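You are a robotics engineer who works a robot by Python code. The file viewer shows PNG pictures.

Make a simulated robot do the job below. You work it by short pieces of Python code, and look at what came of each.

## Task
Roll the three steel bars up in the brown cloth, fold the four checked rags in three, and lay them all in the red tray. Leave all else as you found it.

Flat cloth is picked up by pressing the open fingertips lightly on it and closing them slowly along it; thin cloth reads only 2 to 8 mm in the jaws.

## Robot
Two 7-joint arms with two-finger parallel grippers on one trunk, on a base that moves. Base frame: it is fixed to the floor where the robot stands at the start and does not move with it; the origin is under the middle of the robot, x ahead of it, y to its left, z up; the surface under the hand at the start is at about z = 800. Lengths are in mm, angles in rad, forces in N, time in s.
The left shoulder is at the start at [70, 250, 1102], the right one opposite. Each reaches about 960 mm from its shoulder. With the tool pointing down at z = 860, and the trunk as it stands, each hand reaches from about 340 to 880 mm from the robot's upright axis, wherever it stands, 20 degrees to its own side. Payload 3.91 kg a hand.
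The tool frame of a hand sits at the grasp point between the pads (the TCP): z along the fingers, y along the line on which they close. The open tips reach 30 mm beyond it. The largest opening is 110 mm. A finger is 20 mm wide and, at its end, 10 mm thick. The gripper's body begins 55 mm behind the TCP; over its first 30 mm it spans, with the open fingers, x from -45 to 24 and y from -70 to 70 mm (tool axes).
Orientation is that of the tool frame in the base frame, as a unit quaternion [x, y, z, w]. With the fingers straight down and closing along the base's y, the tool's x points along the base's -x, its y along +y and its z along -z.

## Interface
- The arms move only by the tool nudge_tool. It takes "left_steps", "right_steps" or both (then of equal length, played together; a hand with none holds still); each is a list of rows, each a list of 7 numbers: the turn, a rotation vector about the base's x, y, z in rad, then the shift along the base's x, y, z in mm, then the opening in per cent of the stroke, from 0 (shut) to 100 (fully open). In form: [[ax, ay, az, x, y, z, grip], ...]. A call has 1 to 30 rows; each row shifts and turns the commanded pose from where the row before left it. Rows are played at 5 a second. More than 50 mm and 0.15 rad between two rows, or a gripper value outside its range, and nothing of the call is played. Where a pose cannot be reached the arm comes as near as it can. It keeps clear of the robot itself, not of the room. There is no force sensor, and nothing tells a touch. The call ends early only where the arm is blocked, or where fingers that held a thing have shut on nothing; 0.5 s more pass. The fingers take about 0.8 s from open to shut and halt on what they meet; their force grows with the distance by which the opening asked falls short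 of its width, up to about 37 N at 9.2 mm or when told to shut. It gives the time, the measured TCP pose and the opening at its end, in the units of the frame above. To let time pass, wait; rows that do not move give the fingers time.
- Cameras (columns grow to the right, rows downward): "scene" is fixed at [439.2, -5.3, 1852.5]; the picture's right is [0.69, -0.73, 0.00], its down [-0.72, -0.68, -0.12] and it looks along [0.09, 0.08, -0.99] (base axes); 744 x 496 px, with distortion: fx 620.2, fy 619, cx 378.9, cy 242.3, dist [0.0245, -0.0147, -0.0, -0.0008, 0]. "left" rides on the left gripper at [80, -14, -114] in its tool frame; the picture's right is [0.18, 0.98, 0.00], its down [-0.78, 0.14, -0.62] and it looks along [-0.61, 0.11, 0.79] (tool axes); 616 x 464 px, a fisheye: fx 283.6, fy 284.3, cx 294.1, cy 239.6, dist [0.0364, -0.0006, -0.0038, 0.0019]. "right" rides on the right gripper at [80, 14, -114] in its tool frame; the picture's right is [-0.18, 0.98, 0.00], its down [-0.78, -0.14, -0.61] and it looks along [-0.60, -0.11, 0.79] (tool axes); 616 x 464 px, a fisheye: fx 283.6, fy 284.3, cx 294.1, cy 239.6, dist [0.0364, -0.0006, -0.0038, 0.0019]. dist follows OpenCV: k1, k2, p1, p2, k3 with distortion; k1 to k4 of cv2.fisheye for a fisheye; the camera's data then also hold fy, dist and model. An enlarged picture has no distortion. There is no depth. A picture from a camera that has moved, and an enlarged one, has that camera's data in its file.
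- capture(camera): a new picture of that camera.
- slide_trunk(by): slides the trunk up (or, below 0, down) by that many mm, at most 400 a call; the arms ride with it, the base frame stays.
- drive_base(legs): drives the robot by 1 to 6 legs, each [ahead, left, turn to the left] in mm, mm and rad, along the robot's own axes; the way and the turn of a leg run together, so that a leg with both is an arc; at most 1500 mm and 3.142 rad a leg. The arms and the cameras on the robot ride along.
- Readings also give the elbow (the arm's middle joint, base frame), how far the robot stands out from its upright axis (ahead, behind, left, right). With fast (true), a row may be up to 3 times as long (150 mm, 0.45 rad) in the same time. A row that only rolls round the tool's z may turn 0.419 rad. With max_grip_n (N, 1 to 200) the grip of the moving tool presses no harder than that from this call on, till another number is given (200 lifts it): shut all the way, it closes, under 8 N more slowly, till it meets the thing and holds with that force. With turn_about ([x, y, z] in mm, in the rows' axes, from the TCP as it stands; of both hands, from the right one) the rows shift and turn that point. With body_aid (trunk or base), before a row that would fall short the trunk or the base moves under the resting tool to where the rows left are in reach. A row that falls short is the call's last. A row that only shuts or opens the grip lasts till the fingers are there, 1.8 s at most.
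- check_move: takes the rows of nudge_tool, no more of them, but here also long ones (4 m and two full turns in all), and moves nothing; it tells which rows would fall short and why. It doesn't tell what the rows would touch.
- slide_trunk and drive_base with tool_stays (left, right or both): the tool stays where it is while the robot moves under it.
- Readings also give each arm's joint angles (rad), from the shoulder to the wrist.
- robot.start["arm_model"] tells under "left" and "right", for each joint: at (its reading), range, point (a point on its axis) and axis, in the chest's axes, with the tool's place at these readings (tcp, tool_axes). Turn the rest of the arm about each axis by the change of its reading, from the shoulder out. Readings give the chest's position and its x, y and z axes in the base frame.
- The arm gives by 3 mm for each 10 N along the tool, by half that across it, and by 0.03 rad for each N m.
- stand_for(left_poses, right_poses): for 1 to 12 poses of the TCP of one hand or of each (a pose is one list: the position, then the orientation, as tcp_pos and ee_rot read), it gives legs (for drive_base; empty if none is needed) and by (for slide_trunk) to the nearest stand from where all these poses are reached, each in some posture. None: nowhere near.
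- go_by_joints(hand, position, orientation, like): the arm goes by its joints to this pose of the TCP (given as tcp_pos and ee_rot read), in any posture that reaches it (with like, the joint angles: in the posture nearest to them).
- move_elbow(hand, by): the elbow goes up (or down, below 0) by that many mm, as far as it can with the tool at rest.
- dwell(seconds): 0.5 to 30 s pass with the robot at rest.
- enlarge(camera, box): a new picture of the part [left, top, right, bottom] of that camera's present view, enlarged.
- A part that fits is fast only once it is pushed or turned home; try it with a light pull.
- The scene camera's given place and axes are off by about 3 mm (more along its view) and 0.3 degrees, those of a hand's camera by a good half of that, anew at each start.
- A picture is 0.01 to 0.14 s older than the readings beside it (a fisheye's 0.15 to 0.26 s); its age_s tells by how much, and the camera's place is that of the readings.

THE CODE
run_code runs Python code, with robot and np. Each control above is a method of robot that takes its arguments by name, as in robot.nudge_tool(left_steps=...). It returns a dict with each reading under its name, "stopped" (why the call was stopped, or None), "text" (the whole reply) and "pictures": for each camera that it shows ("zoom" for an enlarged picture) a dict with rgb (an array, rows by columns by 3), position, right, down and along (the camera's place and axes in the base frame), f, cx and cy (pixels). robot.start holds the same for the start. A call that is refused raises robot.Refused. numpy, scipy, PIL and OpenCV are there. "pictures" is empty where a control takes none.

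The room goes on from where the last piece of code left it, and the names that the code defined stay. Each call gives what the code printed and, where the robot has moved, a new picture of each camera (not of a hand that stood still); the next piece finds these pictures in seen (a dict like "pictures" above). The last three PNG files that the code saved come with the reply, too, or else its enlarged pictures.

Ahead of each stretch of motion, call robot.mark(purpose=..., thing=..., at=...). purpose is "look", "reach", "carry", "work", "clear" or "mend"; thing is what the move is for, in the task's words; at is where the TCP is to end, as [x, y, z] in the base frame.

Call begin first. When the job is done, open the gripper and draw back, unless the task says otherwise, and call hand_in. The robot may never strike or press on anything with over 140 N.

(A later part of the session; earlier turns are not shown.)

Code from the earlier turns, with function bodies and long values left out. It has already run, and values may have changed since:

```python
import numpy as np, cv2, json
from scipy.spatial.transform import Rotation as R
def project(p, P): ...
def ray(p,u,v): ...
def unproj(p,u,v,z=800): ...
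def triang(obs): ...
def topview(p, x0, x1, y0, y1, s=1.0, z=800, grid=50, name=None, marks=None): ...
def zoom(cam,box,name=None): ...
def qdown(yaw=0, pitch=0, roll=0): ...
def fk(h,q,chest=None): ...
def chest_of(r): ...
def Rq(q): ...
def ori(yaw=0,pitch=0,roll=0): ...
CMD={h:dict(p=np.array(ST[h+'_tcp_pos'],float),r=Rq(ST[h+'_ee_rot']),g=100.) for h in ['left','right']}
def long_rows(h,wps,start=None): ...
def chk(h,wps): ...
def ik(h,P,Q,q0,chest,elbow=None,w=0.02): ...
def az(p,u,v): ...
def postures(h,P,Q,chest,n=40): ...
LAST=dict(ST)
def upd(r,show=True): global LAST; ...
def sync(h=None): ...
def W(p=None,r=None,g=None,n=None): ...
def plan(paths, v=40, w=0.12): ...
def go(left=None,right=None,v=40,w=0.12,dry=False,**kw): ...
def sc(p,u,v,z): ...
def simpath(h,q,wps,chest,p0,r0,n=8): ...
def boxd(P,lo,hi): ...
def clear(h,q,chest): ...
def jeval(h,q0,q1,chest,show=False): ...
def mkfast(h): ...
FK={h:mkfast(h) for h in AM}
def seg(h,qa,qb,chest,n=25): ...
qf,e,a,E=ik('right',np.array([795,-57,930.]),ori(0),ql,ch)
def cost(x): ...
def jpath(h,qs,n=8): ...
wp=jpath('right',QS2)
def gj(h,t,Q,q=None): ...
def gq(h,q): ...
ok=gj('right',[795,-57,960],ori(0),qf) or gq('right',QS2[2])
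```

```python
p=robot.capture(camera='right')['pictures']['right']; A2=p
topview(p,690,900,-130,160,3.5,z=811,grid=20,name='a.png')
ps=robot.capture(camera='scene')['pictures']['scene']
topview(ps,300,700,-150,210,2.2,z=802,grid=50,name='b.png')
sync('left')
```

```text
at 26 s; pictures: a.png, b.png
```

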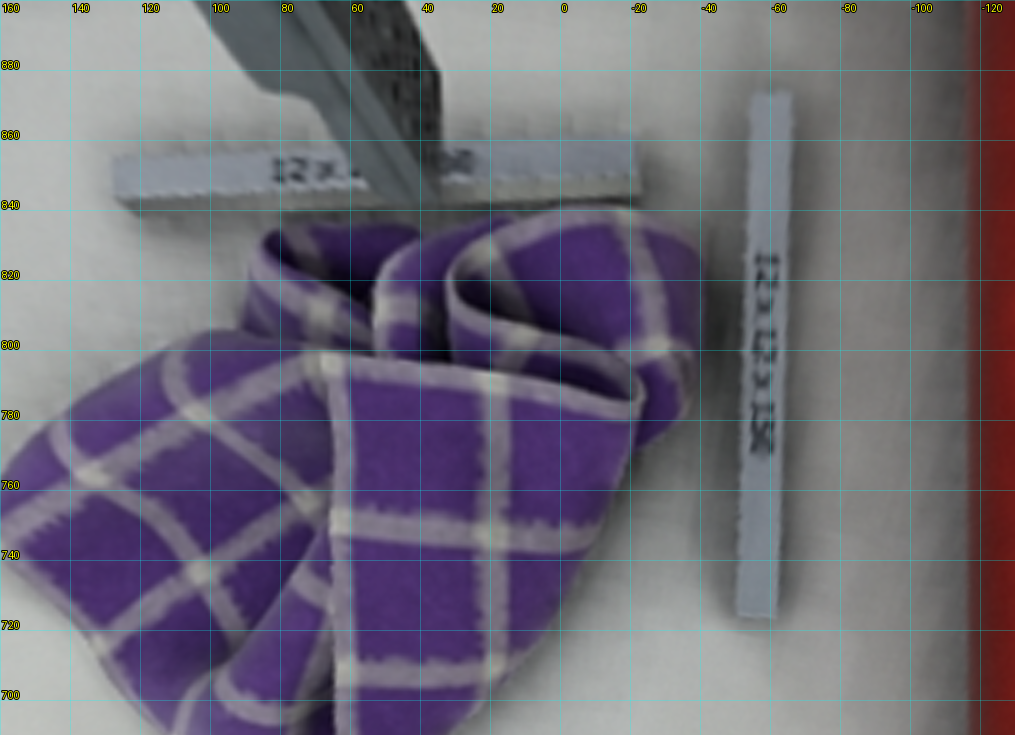

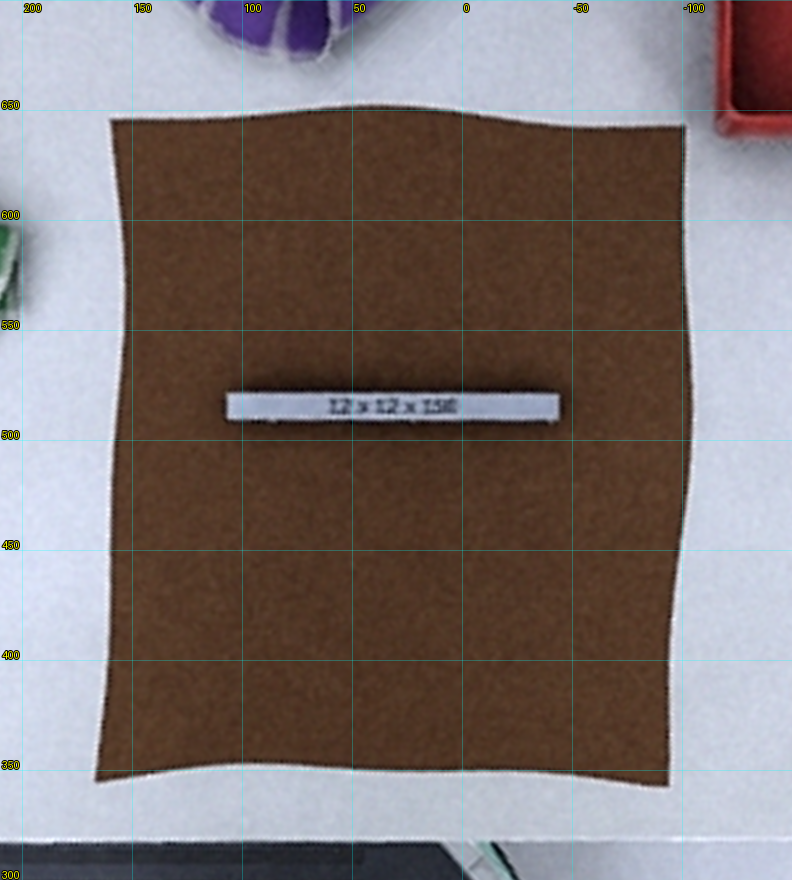

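```python
r=go(right=[W([792,-60.5,875],ori(-1.5),28,n=4),W([792,-60.5,834],None,26,n=3)])
r=go(right=[W([792,-58.5,834],None,0,n=1)])
assert 7<LAST['right_finger_gap']<14
robot.mark(purpose='carry',thing='steel bar',at=[566,22,836])
r=go(right=[W([788,-58,893],n=3),W([580,15,880],ori(85)),W([566,22,852],ori(90),n=2)],w=0.145)
p=robot.capture(camera='right')['pictures']['right']
topview(p,470,660,-120,170,3.5,z=813,grid=20,name='a.png')
```

```text
t=27.8 stopped=None
 l [548.  331.  940.8] err [ 0.   0.  -0.1] 0.000 gap 40.5 elbow [ 456.  681. 1223.] q [ 1.66  0.66 -1.86  2.05  1.52 -1.32 -0.18]
 r [792.8 -61.2 834.5] err [ 0.8 -0.7  0.5] 0.007 gap 27.3 elbow [ 475. -235. 1122.] q [ 1.36  0.53 -1.65  1.08  1.5  -1.32  0.59]
t=28.6 stopped=None
 l [548.  331.  940.8] err [ 0.   0.  -0.1] 0.000 gap 40.5 elbow [ 456.  681. 1223.] q [ 1.66  0.66 -1.86  2.05  1.52 -1.32 -0.18]
 r [792.3 -58.8 834.2] err [ 0.3 -0.3  0.2] 0.007 gap 11.4 elbow [ 476. -234. 1122.] q [ 1.35  0.53 -1.65  1.08  1.49 -1.32  0.59]
t=32.2 stopped=None
 l [548.2 330.9 940.8] err [ 0.2 -0.1 -0.1] 0.000 gap 40.5 elbow [ 456.  681. 1222.] q [ 1.66  0.66 -1.86  2.04  1.52 -1.33 -0.19]
 r [565.7  22.1 852. ] err [-0.3  0.1  0. ] 0.005 gap 11.4 elbow [ 428. -309. 1141.] q [ 1.4   0.76 -1.78  1.96  1.32 -1.32 -0.32]
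at 32 s; pictures: scene, right, a.png
```

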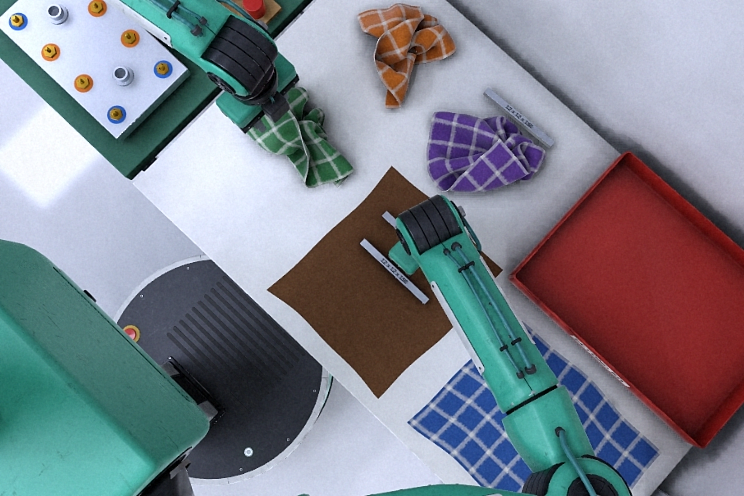

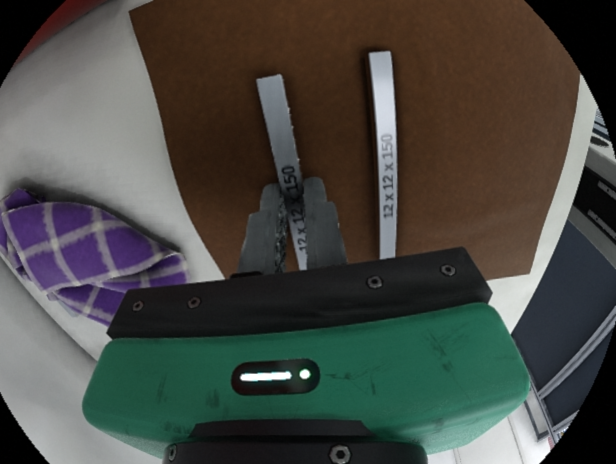

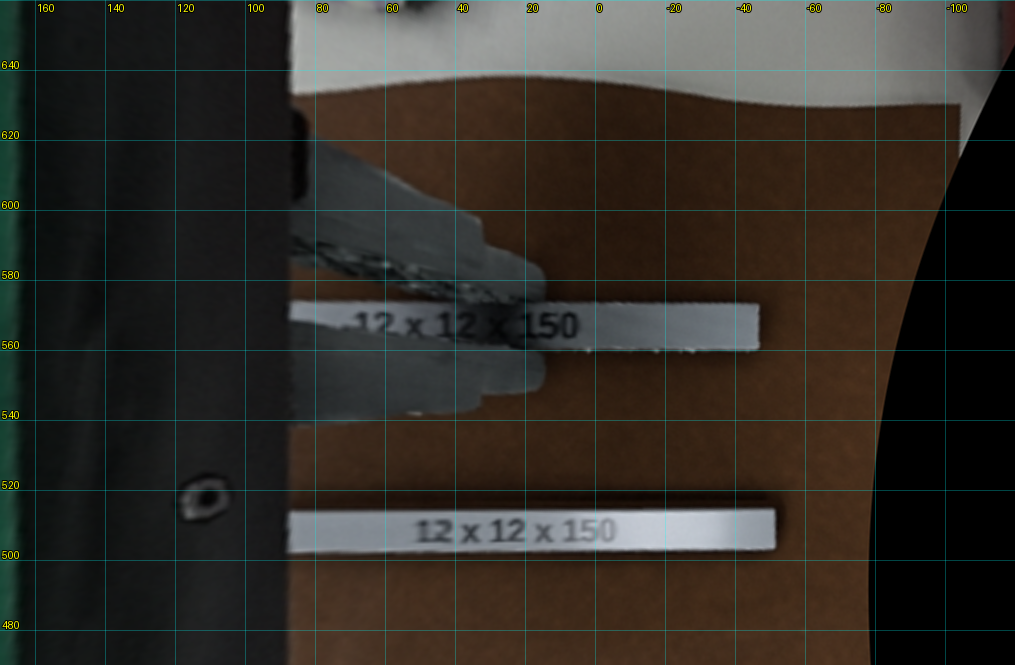

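```python
r=go(right=[W([565,19,835],n=3)])
robot.mark(purpose='reach',thing='steel bar',at=[857,53,834])
r=go(right=[W(None,None,12,n=1),W(None,None,26,n=2),W([570,20,880],n=2),W([830,50,900],ori(92),30),W([858,53,875],n=2)])
p=robot.capture(camera='right')['pictures']['right']
topview(p,780,900,-50,160,4.5,z=811,grid=20,name='a.png')
```

```text
t=33.9 stopped=None
 l [547.6 331.1 941.1] err [-0.4  0.1  0.2] 0.000 gap 40.5 elbow [ 456.  680. 1223.] q [ 1.66  0.66 -1.86  2.04  1.52 -1.32 -0.19]
 r [565.   18.5 835.4] err [ 0.  -0.5  0.4] 0.003 gap 11.4 elbow [ 427. -309. 1136.] q [ 1.38  0.76 -1.8   1.94  1.29 -1.29 -0.33]
t=38.9 stopped=None
 l [547.8 331.6 940.9] err [-0.2  0.6  0. ] 0.000 gap 40.5 elbow [ 456.  681. 1223.] q [ 1.66  0.66 -1.86  2.05  1.52 -1.32 -0.18]
 r [858.9  52.1 875.4] err [ 0.9 -0.9  0.4] 0.005 gap 29.4 elbow [ 521.  -96. 1135.] q [ 1.41  0.17 -1.63  0.64  1.54 -1.39 -1.13]
at 39 s; pictures: scene, right, a.png
```

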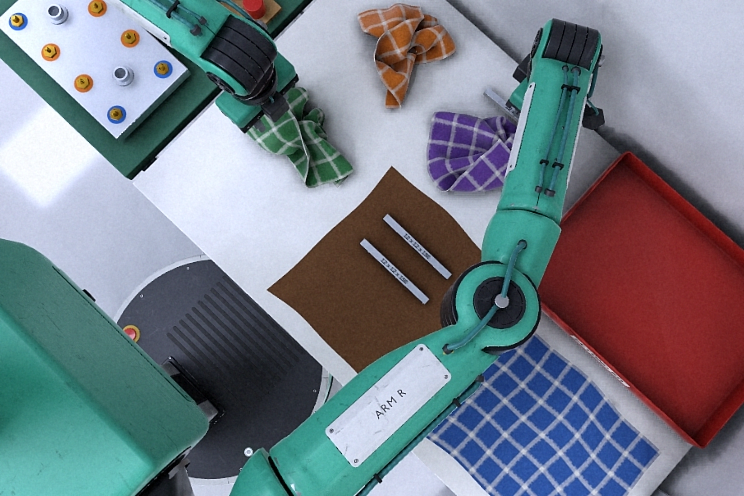

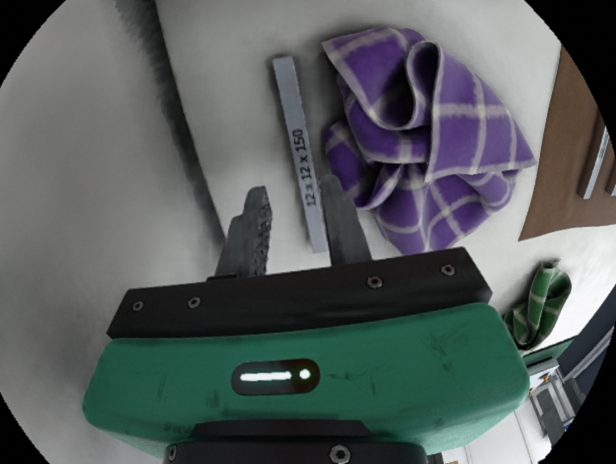

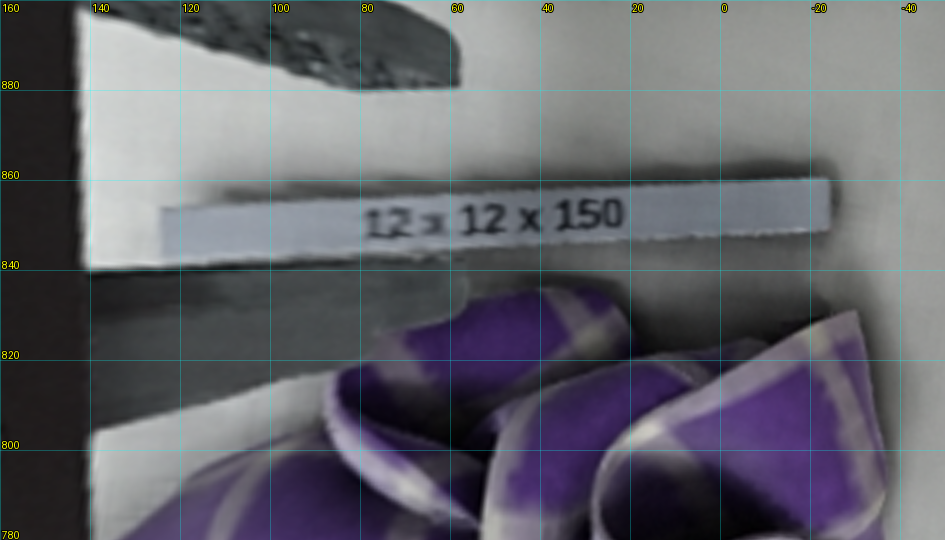

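```python
r=go(right=[W([855.5,52,834],ori(92.6),30,n=3)])
r=go(right=[W([851.5,52,834],None,13,n=2),W(None,None,0,n=1)])
assert 7<LAST['right_finger_gap']<14
robot.mark(purpose='carry',thing='steel bar',at=[537,26,835])
r=go(right=[W([850,52,898],n=3),W([680,38,898]),W([545,27,875],ori(90)),W([537,26,852],n=2)],v=45)
p=robot.capture(camera='right')['pictures']['right']
topview(p,470,620,-120,120,4,z=813,grid=20,name='a.png')
```

```text
t=39.9 stopped=None
 l [548.  331.5 940.9] err [0.  0.5 0. ] 0.000 gap 40.5 elbow [ 456.  681. 1223.] q [ 1.66  0.66 -1.86  2.05  1.52 -1.32 -0.18]
 r [856.2  51.8 832.8] err [ 0.7 -0.2 -1.2] 0.007 gap 29.4 elbow [ 519.  -84. 1116.] q [ 1.37  0.14 -1.67  0.57  1.57 -1.33 -1.17]
t=40.7 stopped=None
 l [548.  331.4 940.7] err [ 0.   0.4 -0.2] 0.000 gap 40.5 elbow [ 456.  681. 1223.] q [ 1.66  0.66 -1.86  2.05  1.52 -1.32 -0.18]
 r [851.9  51.8 833.2] err [ 0.4 -0.2 -0.8] 0.007 gap 11.4 elbow [ 519.  -92. 1116.] q [ 1.37  0.16 -1.68  0.62  1.56 -1.33 -1.14]
t=44.5 stopped=None
 l [547.9 330.7 941.1] err [-0.1 -0.3  0.2] 0.000 gap 40.5 elbow [ 456.  680. 1223.] q [ 1.66  0.66 -1.86  2.04  1.52 -1.32 -0.19]
 r [537.7  25.2 852.3] err [ 0.7 -0.8  0.3] 0.002 gap 11.4 elbow [ 422. -315. 1140.] q [ 1.39  0.78 -1.79  2.03  1.29 -1.32 -0.26]
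at 45 s; pictures: scene, right, a.png
```

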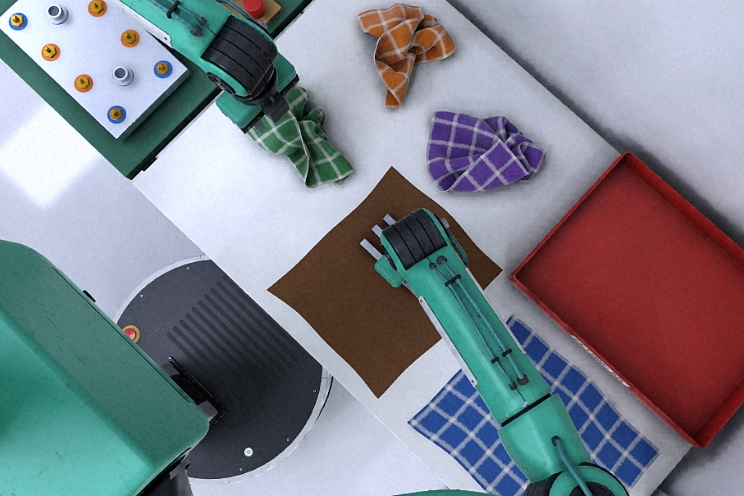

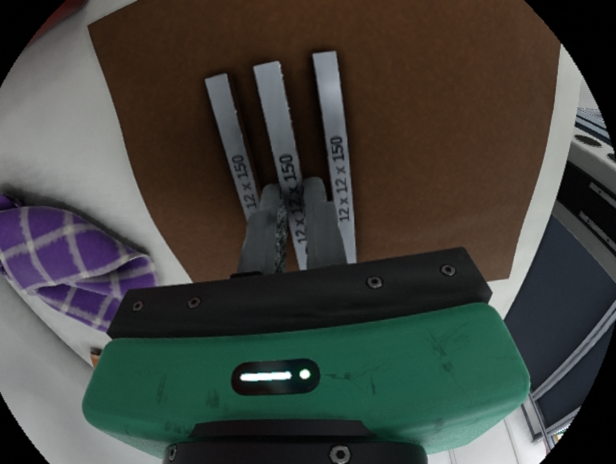

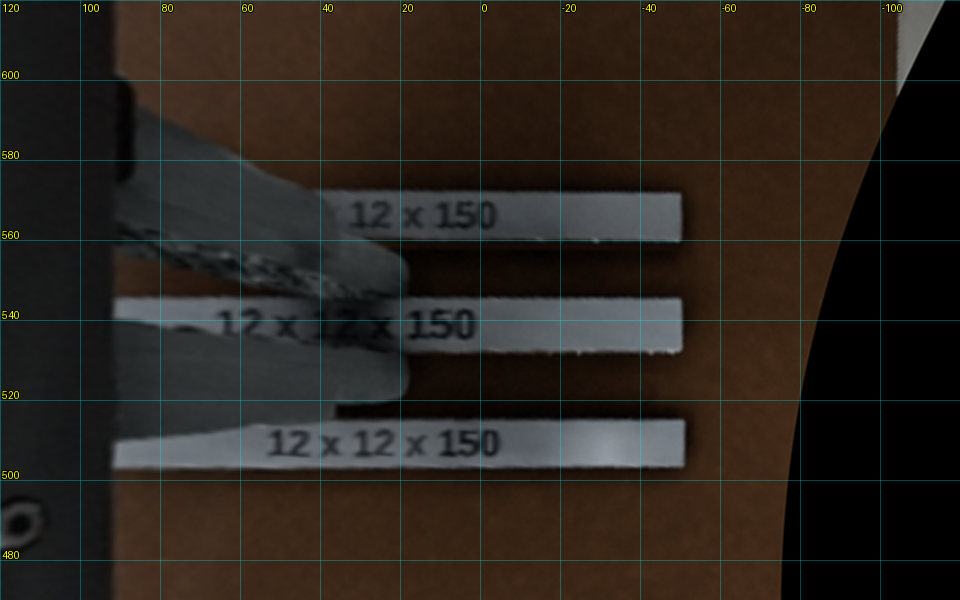

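```python
r=go(right=[W([537,26,834.3],n=3)])
r=go(right=[W(None,None,18,n=1),W(n=2)])
robot.mark(purpose='work',thing='three steel bars',at=[537,25,836])
r=go(right=[W([537,25,851],n=2),W([537.5,25,853],None,84,n=3),W([537.5,25,836.5],n=3),W(None,None,40,n=7),W(None,None,30,n=2)])
```

```text
t=45.5 stopped=None
 l [547.7 330.9 941.1] err [-0.3 -0.1  0.2] 0.000 gap 40.5 elbow [ 456.  680. 1223.] q [ 1.66  0.66 -1.86  2.04  1.52 -1.32 -0.19]
 r [537.4  26.  835.3] err [0.4 0.  1. ] 0.003 gap 11.4 elbow [ 425. -311. 1135.] q [ 1.37  0.76 -1.82  2.01  1.26 -1.29 -0.26]
t=46.4 stopped=None
 l [547.8 330.8 941. ] err [-0.2 -0.2  0.1] 0.000 gap 40.5 elbow [ 456.  680. 1223.] q [ 1.66  0.66 -1.86  2.04  1.52 -1.32 -0.19]
 r [537.5  26.1 833.6] err [ 0.5  0.1 -0.7] 0.005 gap 18.3 elbow [ 425. -311. 1134.] q [ 1.37  0.76 -1.82  2.01  1.26 -1.29 -0.26]
t=56.5 stopped=None
 l [547.8 330.7 941.1] err [-0.2 -0.3  0.2] 0.000 gap 40.5 elbow [ 456.  680. 1223.] q [ 1.66  0.66 -1.86  2.04  1.52 -1.32 -0.19]
 r [538.   25.  835.9] err [ 0.5  0.  -0.6] 0.002 gap 35.4 elbow [ 423. -312. 1134.] q [ 1.37  0.77 -1.81  2.01  1.26 -1.3  -0.26]
at 57 s; pictures: scene, right
```

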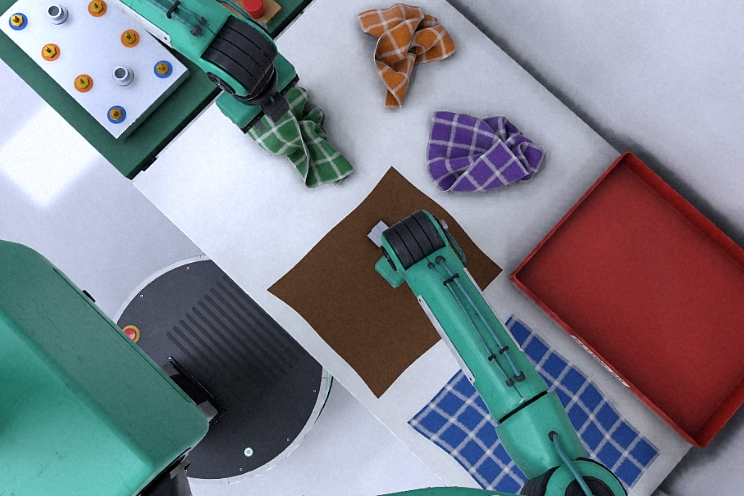

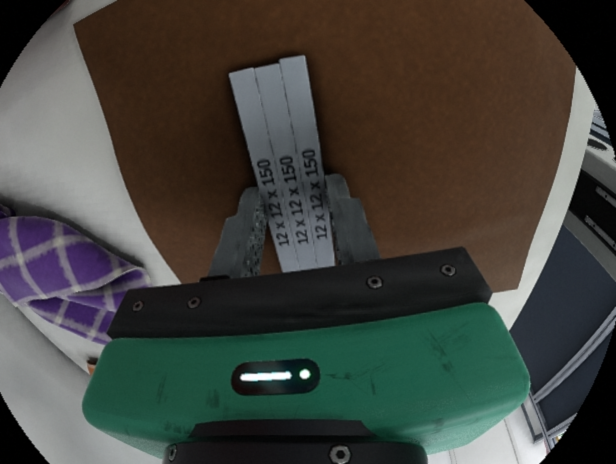

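```python
robot.mark(purpose='reach',thing='brown cloth',at=[616,-58,830])
r=go(right=[W([537.5,25,837],None,50,n=2),W([540,22,862],None,50,n=2),W([600,-50,866],None,32),W([616,-58,848],None,32,n=2)],
     left=[W([555,310,935],n=2),W([570,260,920],n=2),W([610,130,875],None,32),W([618,112,848],None,32,n=2)])
pr=robot.capture(camera='right')['pictures']['right']; pl=robot.capture(camera='left')['pictures']['left']
topview(pr,500,680,-140,60,4,z=801,grid=20,name='a.png'); topview(pl,500,680,0,200,4,z=801,grid=20,name='b.png')
```

```text
t=59.1 stopped=None
 l [617.3 110.6 848.1] err [-0.7 -1.4  0.1] 0.001 gap 33.6 elbow [ 526.  455. 1153.] q [ 1.47  0.06 -1.86  1.41  1.51 -1.26 -0.19]
 r [615.7 -59.3 847.4] err [-0.3 -1.3 -0.6] 0.002 gap 32.4 elbow [ 400. -340. 1153.] q [ 1.42  0.86 -1.79  1.81  1.39 -1.27 -0.59]
at 59 s; pictures: scene, right, left, a.png, b.png
```

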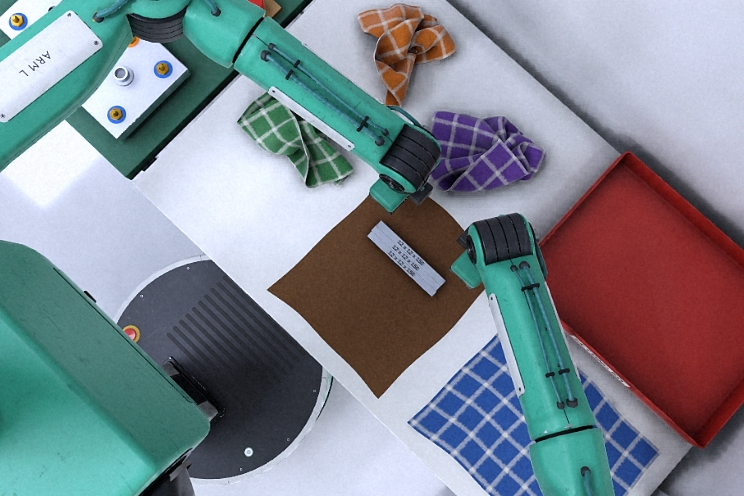

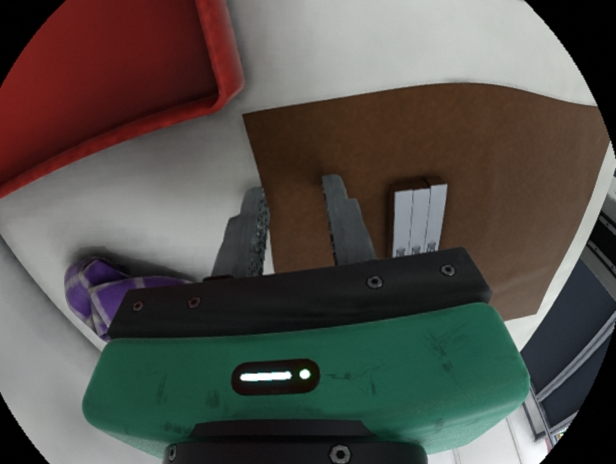

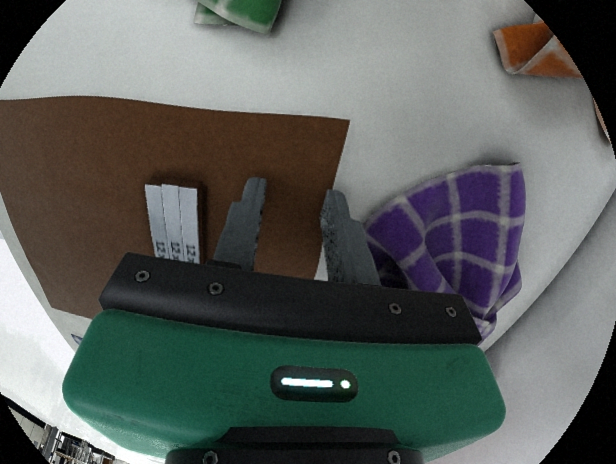

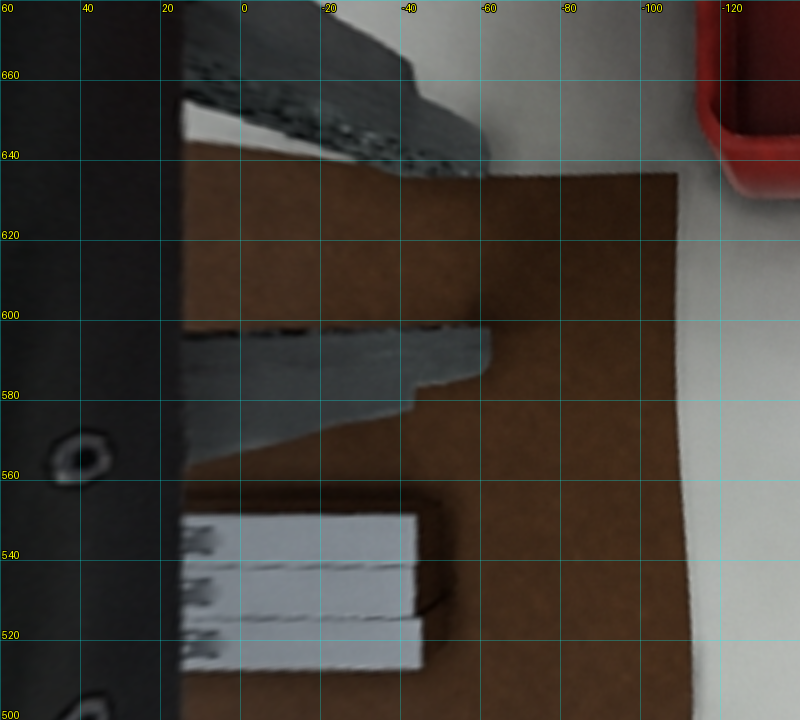

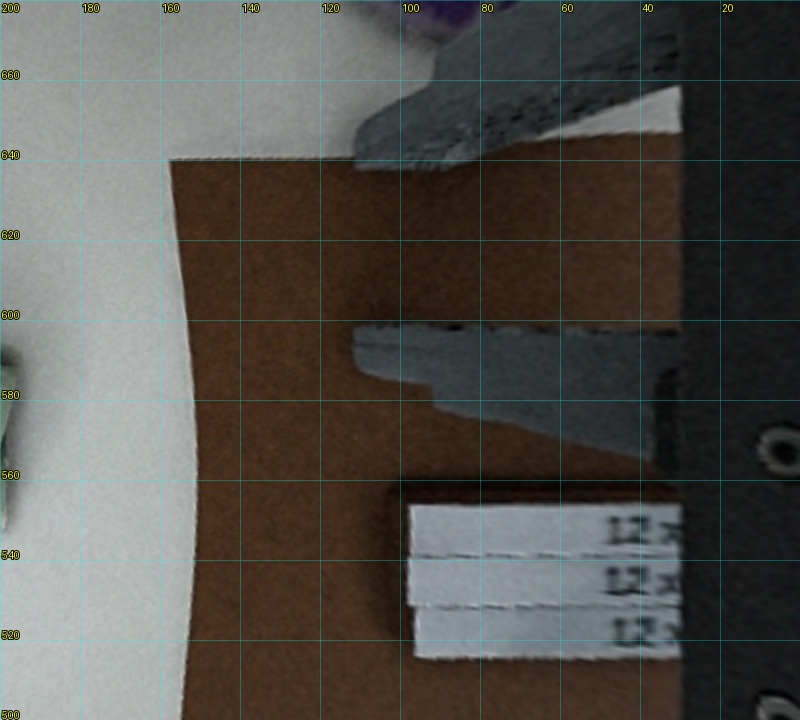

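```python
def press(targets,z0=832,zmin=823,need=1.3,step=2):
    # lower open fingertips until the measured height lags the command
    z={h:z0 for h in targets}; first=True
    while True:
        go(**{h:[W([t[0],t[1],z[h]],n=3 if first else 1)] for h,t in targets.items()}); first=False
        lag={h:LAST[h+'_tcp_pos'][2]-z[h] for h in targets}
        todo=[h for h in targets if lag[h]<need and z[h]>zmin]
        if not todo: return lag
        for h in todo: z[h]-=step
print(press({'left':(619,111),'right':(615,-58)},z0=830,need=1.8))
```

```text
t=60.3 stopped=None
 l [618.7 110.5 829.8] err [-0.3 -0.5 -0.2] 0.002 gap 30.6 elbow [ 525.  451. 1141.] q [ 1.44  0.05 -1.87  1.38  1.49 -1.25 -0.2 ]
 r [615.4 -58.9 831.7] err [ 0.4 -0.9  1.7] 0.003 gap 32.4 elbow [ 401. -338. 1146.] q [ 1.39  0.86 -1.8   1.79  1.36 -1.25 -0.59]
t=60.7 stopped=None
 l [618.6 110.5 829.5] err [-0.4 -0.5  1.5] 0.000 gap 30.6 elbow [ 525.  451. 1140.] q [ 1.44  0.05 -1.87  1.38  1.49 -1.24 -0.2 ]
 r [615.6 -58.7 831.6] err [ 0.6 -0.7  3.6] 0.004 gap 32.4 elbow [ 401. -337. 1145.] q [ 1.39  0.85 -1.8   1.79  1.36 -1.24 -0.59]
t=61.0 stopped=None
 l [618.6 110.4 829.4] err [-0.4 -0.6  3.4] 0.002 gap 30.6 elbow [ 525.  451. 1140.] q [ 1.44  0.05 -1.87  1.38  1.49 -1.24 -0.2 ]
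 r [615.6 -58.7 831.6] err [ 0.6 -0.7  3.6] 0.004 gap 32.4 elbow [ 401. -337. 1145.] q [ 1.39  0.85 -1.8   1.79  1.36 -1.24 -0.59]
{'left': 3.3999999999999773, 'right': 3.6000000000000227}
at 61 s; pictures: scene, right, left
```

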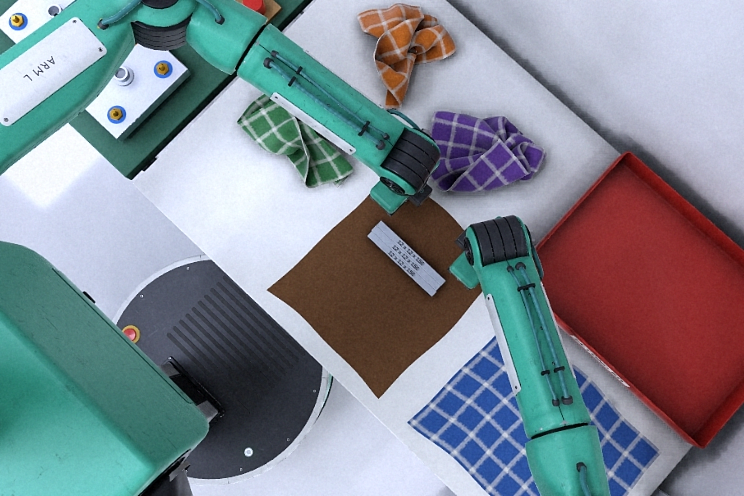

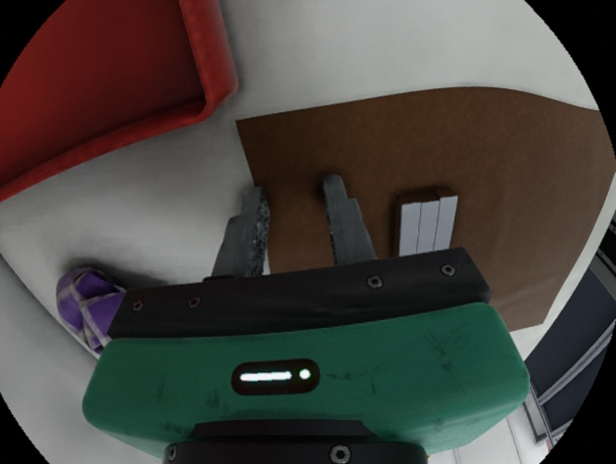

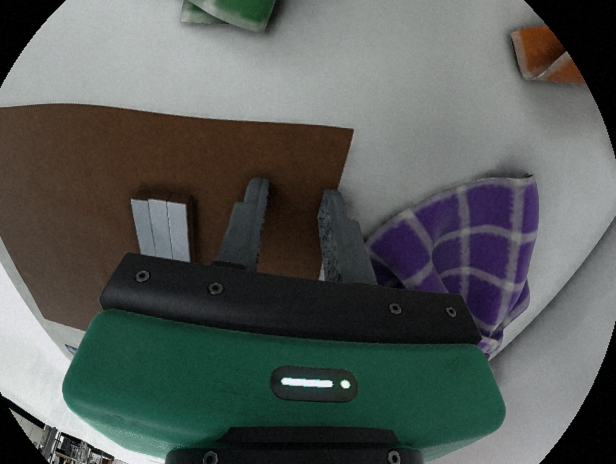

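```python
robot.mark(purpose='work',thing='brown cloth',at=[602,-58,845])
r=go(left=[W([606,111,827],None,4,n=7),W(None,None,0,n=1)],right=[W([602,-58,829.2],None,4,n=7),W(None,None,0,n=1)])
r=go(left=[W([602,111,845],n=3)],right=[W([598,-58,847],n=3)])
zoom('left',[200,90,400,270],'a.png'); zoom('right',[200,90,400,270],'b.png');
```

```text
t=63.7 stopped=None
 l [605.6 109.3 829.3] err [-0.4 -1.7  2.3] 0.007 gap 1.8 elbow [ 525.  453. 1140.] q [ 1.44  0.05 -1.87  1.42  1.47 -1.25 -0.16]
 r [603.1 -58.3 831.8] err [ 1.1 -0.3  2.6] 0.005 gap 1.8 elbow [ 396. -342. 1145.] q [ 1.39  0.87 -1.8   1.83  1.35 -1.25 -0.56]
t=65.4 stopped=None
 l [601.8 110.9 844.8] err [-0.2 -0.1 -0.2] 0.005 gap 1.8 elbow [ 526.  458. 1149.] q [ 1.46  0.06 -1.86  1.46  1.48 -1.27 -0.15]
 r [598.7 -59.  845.9] err [ 0.7 -1.  -1.1] 0.004 gap 1.8 elbow [ 392. -347. 1151.] q [ 1.4   0.89 -1.78  1.86  1.36 -1.28 -0.56]
at 65 s; pictures: scene, right, left, a.png, b.png
```

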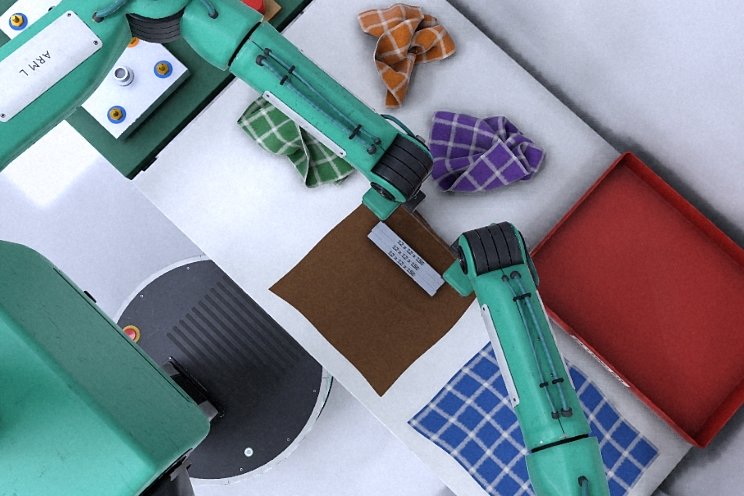

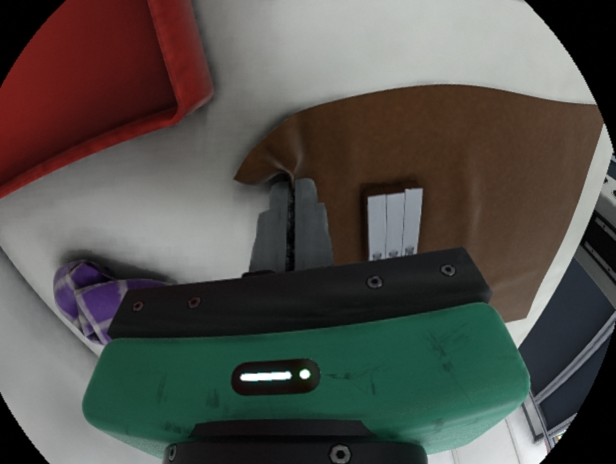

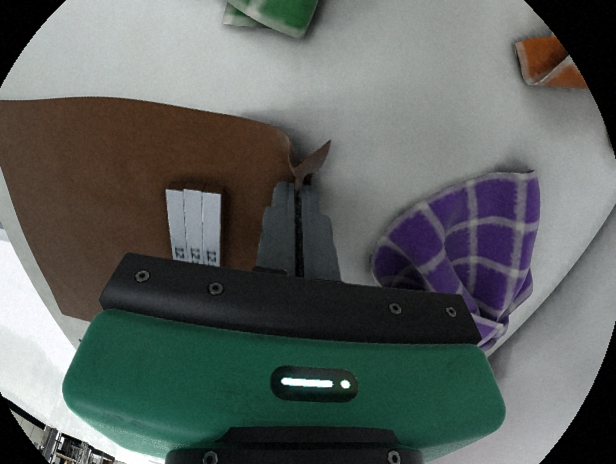

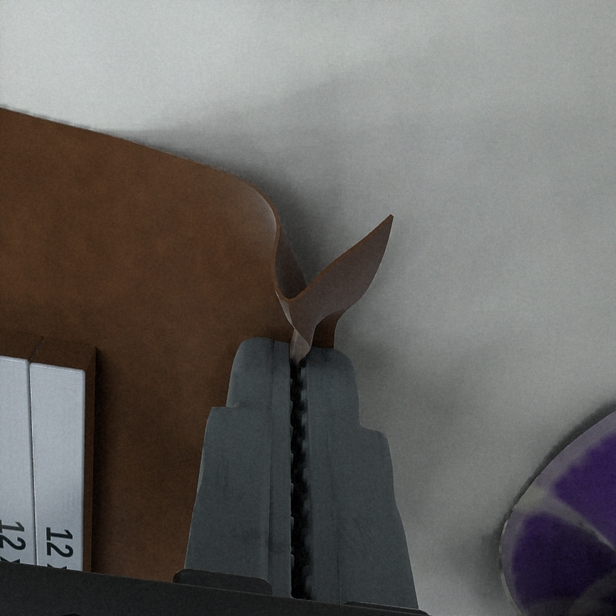

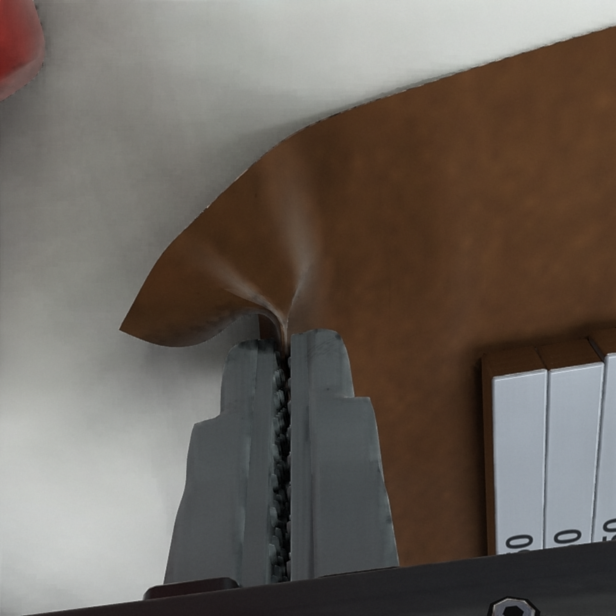

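```python
OFF={'left':np.array([1.2,0,-1.0]),'right':np.array([-1.2,0,1.2])}
def TP(h,tip,Q): return np.array(tip,float)+OFF[h]-Q.apply([0,0,30])
YAW={'left':-90,'right':90}
def both(seq,ys,**kw):
    # seq: (x, z of the tips, pitch, opening, rows); ys: {hand:y}
    return go(**{h:[W(TP(h,[x,y,z],ori(YAW[h],pt)),ori(YAW[h],pt),g,n) for x,z,pt,g,n in seq] for h,y in ys.items()},**kw)
ys={'left':111,'right':-58}
robot.mark(purpose='work',thing='brown cloth',at=[507,-58,847])
r=both([(587,831,5,None,2),(569,845,13,None,2),(547,847,22,None,2),(530,836,30,None,2),(522,822,35,None,2)],ys)
zoom('left',[200,70,420,270],'a.png'); zoom('right',[180,70,400,270],'b.png');
```

```text
t=67.9 stopped=None
 l [505.8 110.2 844.5] err [-0.2 -0.8 -1.1] 0.009 gap 1.8 elbow [ 526.  411. 1176.] q [ 1.54 -0.06 -2.1   1.92  0.78 -1.43  0.65]
 r [504.1 -58.9 846.9] err [ 0.5 -0.9 -0.9] 0.006 gap 1.8 elbow [ 311. -398. 1127.] q [ 1.22  1.11 -1.89  2.37  0.34 -1.21  0.03]
at 68 s; pictures: scene, right, left, a.png, b.png
```

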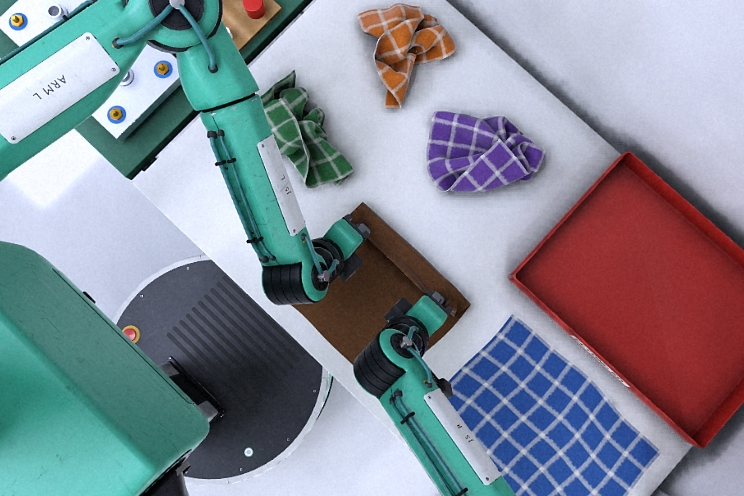

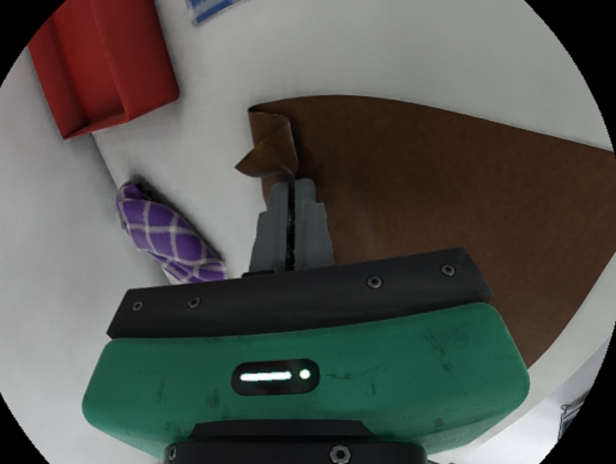

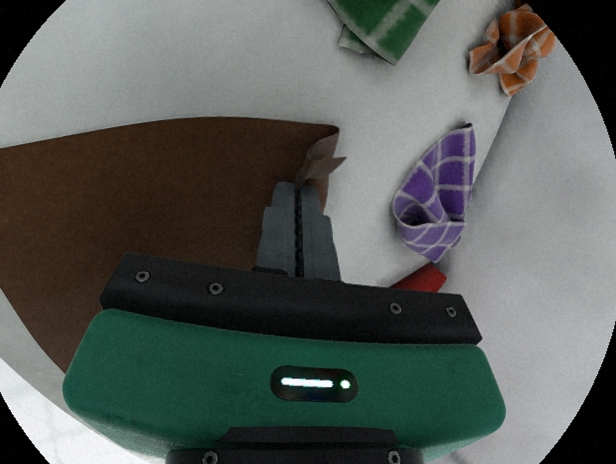

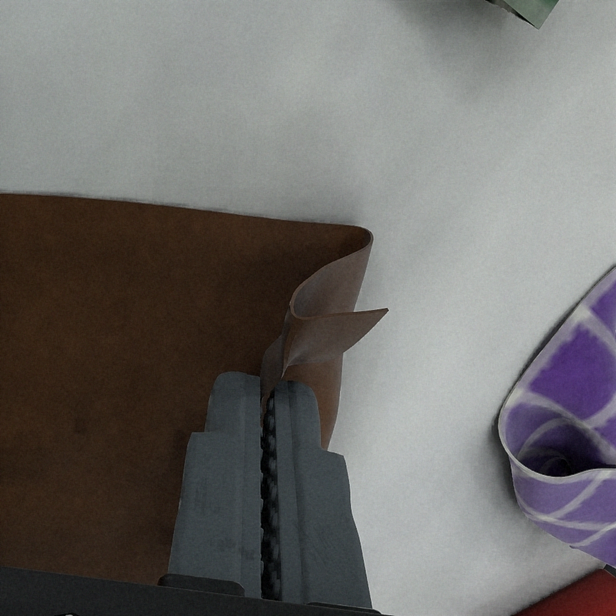

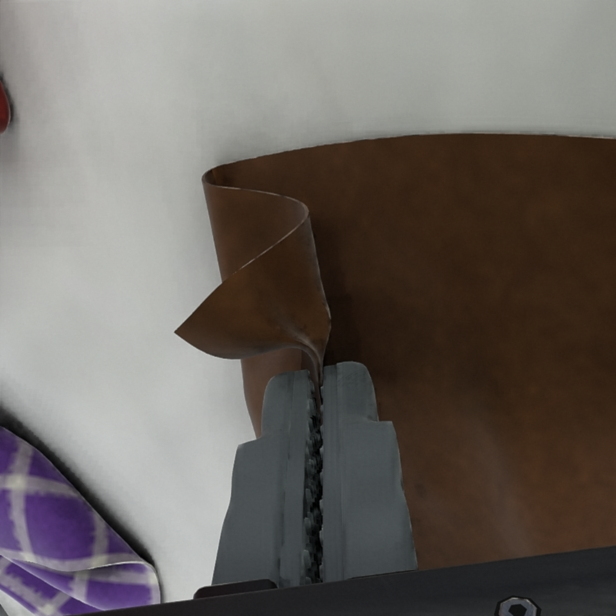

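```python
r=both([(519,822,35,20,2)],ys)
zoom('left',[200,70,420,270],'a.png'); zoom('right',[180,70,400,270],'b.png'); zoom('scene',[320,180,500,360],'c.png');
```

```text
t=68.9 stopped=None
 l [502.7 110.8 845.1] err [-0.3 -0.2 -0.5] 0.003 gap 19.8 elbow [ 526.  410. 1176.] q [ 1.53 -0.06 -2.1   1.93  0.79 -1.44  0.66]
 r [500.8 -59.1 847.1] err [ 0.2 -1.1 -0.7] 0.004 gap 20.1 elbow [ 309. -399. 1126.] q [ 1.21  1.11 -1.89  2.38  0.33 -1.22  0.03]
at 69 s; pictures: scene, right, left, a.png, b.png, c.png
```

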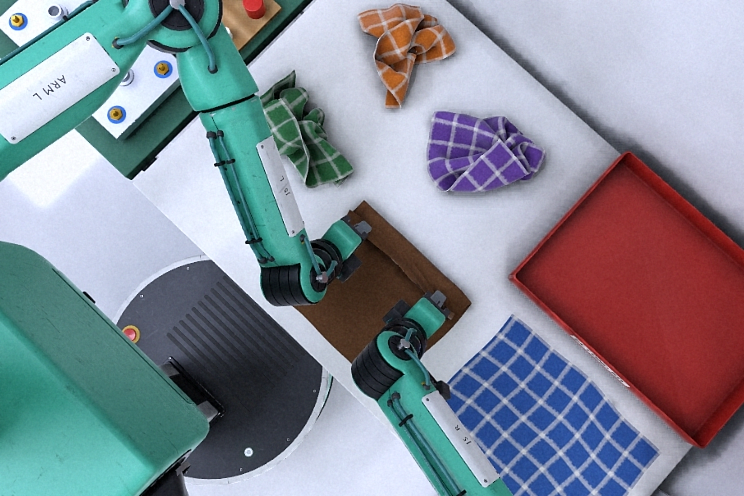

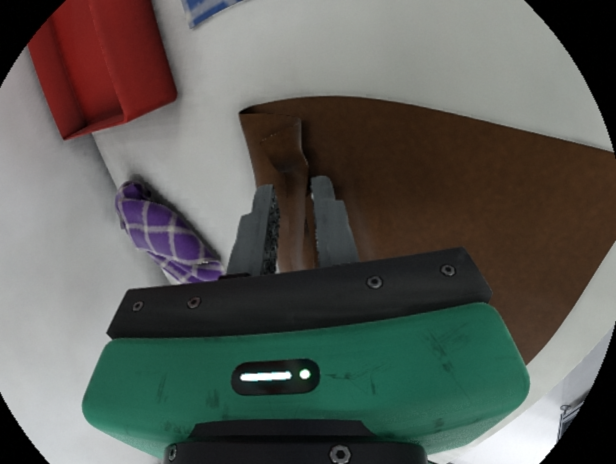

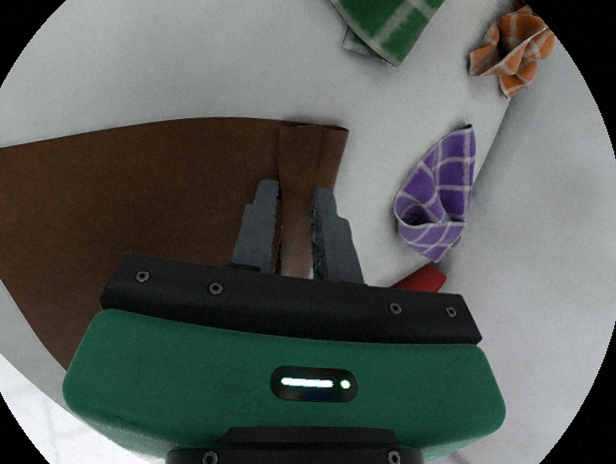

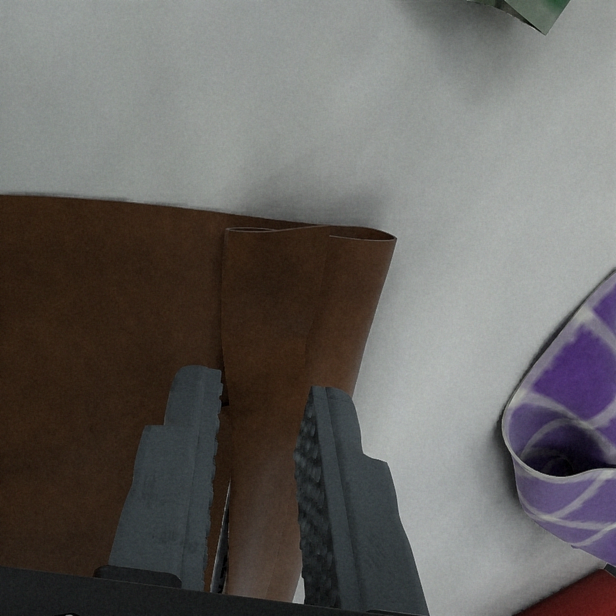

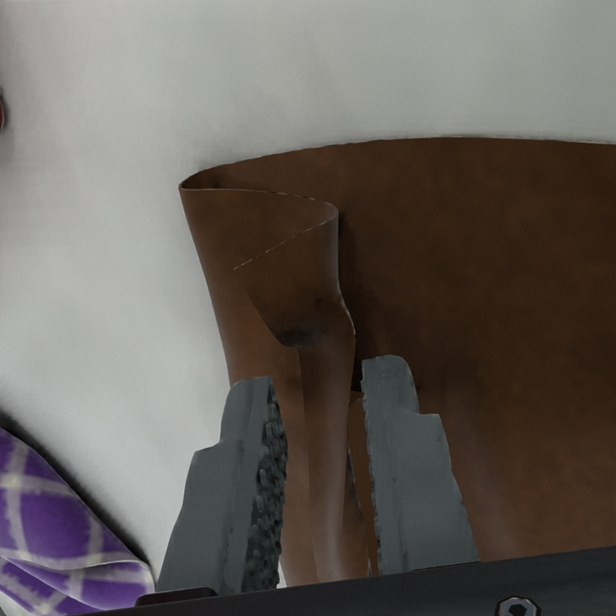

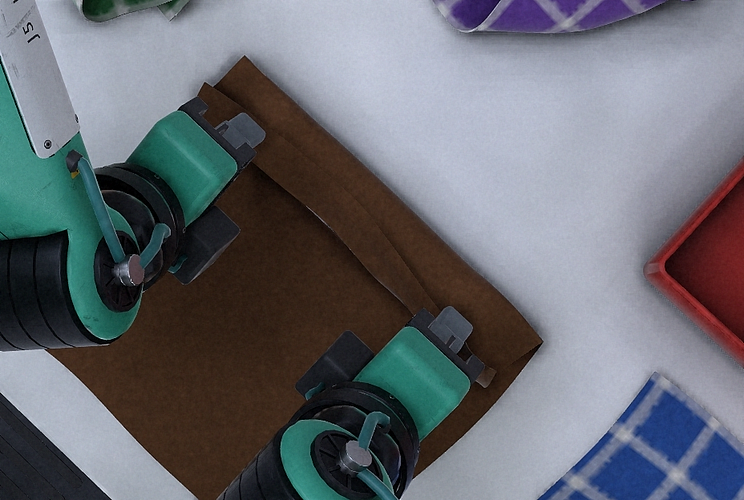

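```python
robot.mark(purpose='reach',thing='brown cloth',at=[350,-55,830])
r=both([(500,836,25,22,2),(465,846,5,24,3)],ys)
r=robot.slide_trunk(by=60,tool_stays='both'); upd(r); print(r['chest position']); sync()
ys={'left':110,'right':-52}
r=both([(400,842,0,24,None),(352,818,0,24,2)],ys)
pr=robot.capture(camera='right')['pictures']['right']; pl=robot.capture(camera='left')['pictures']['left']
topview(pr,290,470,-140,60,4,z=801,grid=20,name='a.png'); topview(pl,290,470,0,200,4,z=801,grid=20,name='b.png')
ps=robot.capture(camera='scene')['pictures']['scene']
topview(ps,300,700,-150,210,2.2,z=808,grid=50,name='c.png');
```

```text
t=70.5 stopped=None
 l [462.9 110.6 874.9] err [-0.7 -0.4  0. ] 0.003 gap 22.8 elbow [ 528.  456. 1174.] q [ 1.52  0.06 -1.89  1.9   1.33 -1.31  0.32]
 r [461.7 -58.9 876.7] err [ 0.5 -0.9 -0.4] 0.003 gap 23.1 elbow [ 326. -396. 1163.] q [ 1.42  1.1  -1.85  2.34  1.13 -1.31 -0.25]
t=72.1 stopped=None
 l [463.8 111.  874.1] err [ 0.2  0.  -0.8] 0.003 gap 22.8 elbow [ 524.  448. 1198.] q [ 1.44  0.04 -1.97  1.83  1.23 -1.25  0.32]
 r [461.7 -59.2 875.6] err [ 0.5 -1.2 -1.5] 0.002 gap 23.1 elbow [ 334. -387. 1197.] q [ 1.31  1.05 -1.9   2.26  1.   -1.22 -0.23]
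[63.2, 199.1, 1258.2]
t=73.4 stopped=None
 l [352.7 109.7 847.6] err [-0.5 -0.3  0.6] 0.006 gap 22.8 elbow [ 514.  421. 1156.] q [ 1.33 -0.03 -2.03  1.96  1.15 -1.27  0.55]
 r [350.2 -52.  850.5] err [-0.6  0.   1.3] 0.004 gap 23.1 elbow [ 309. -395. 1171.] q [ 1.15  1.09 -1.98  2.43  0.81 -1.25 -0.06]
at 73 s; pictures: scene, right, left, a.png, b.png, c.png
```

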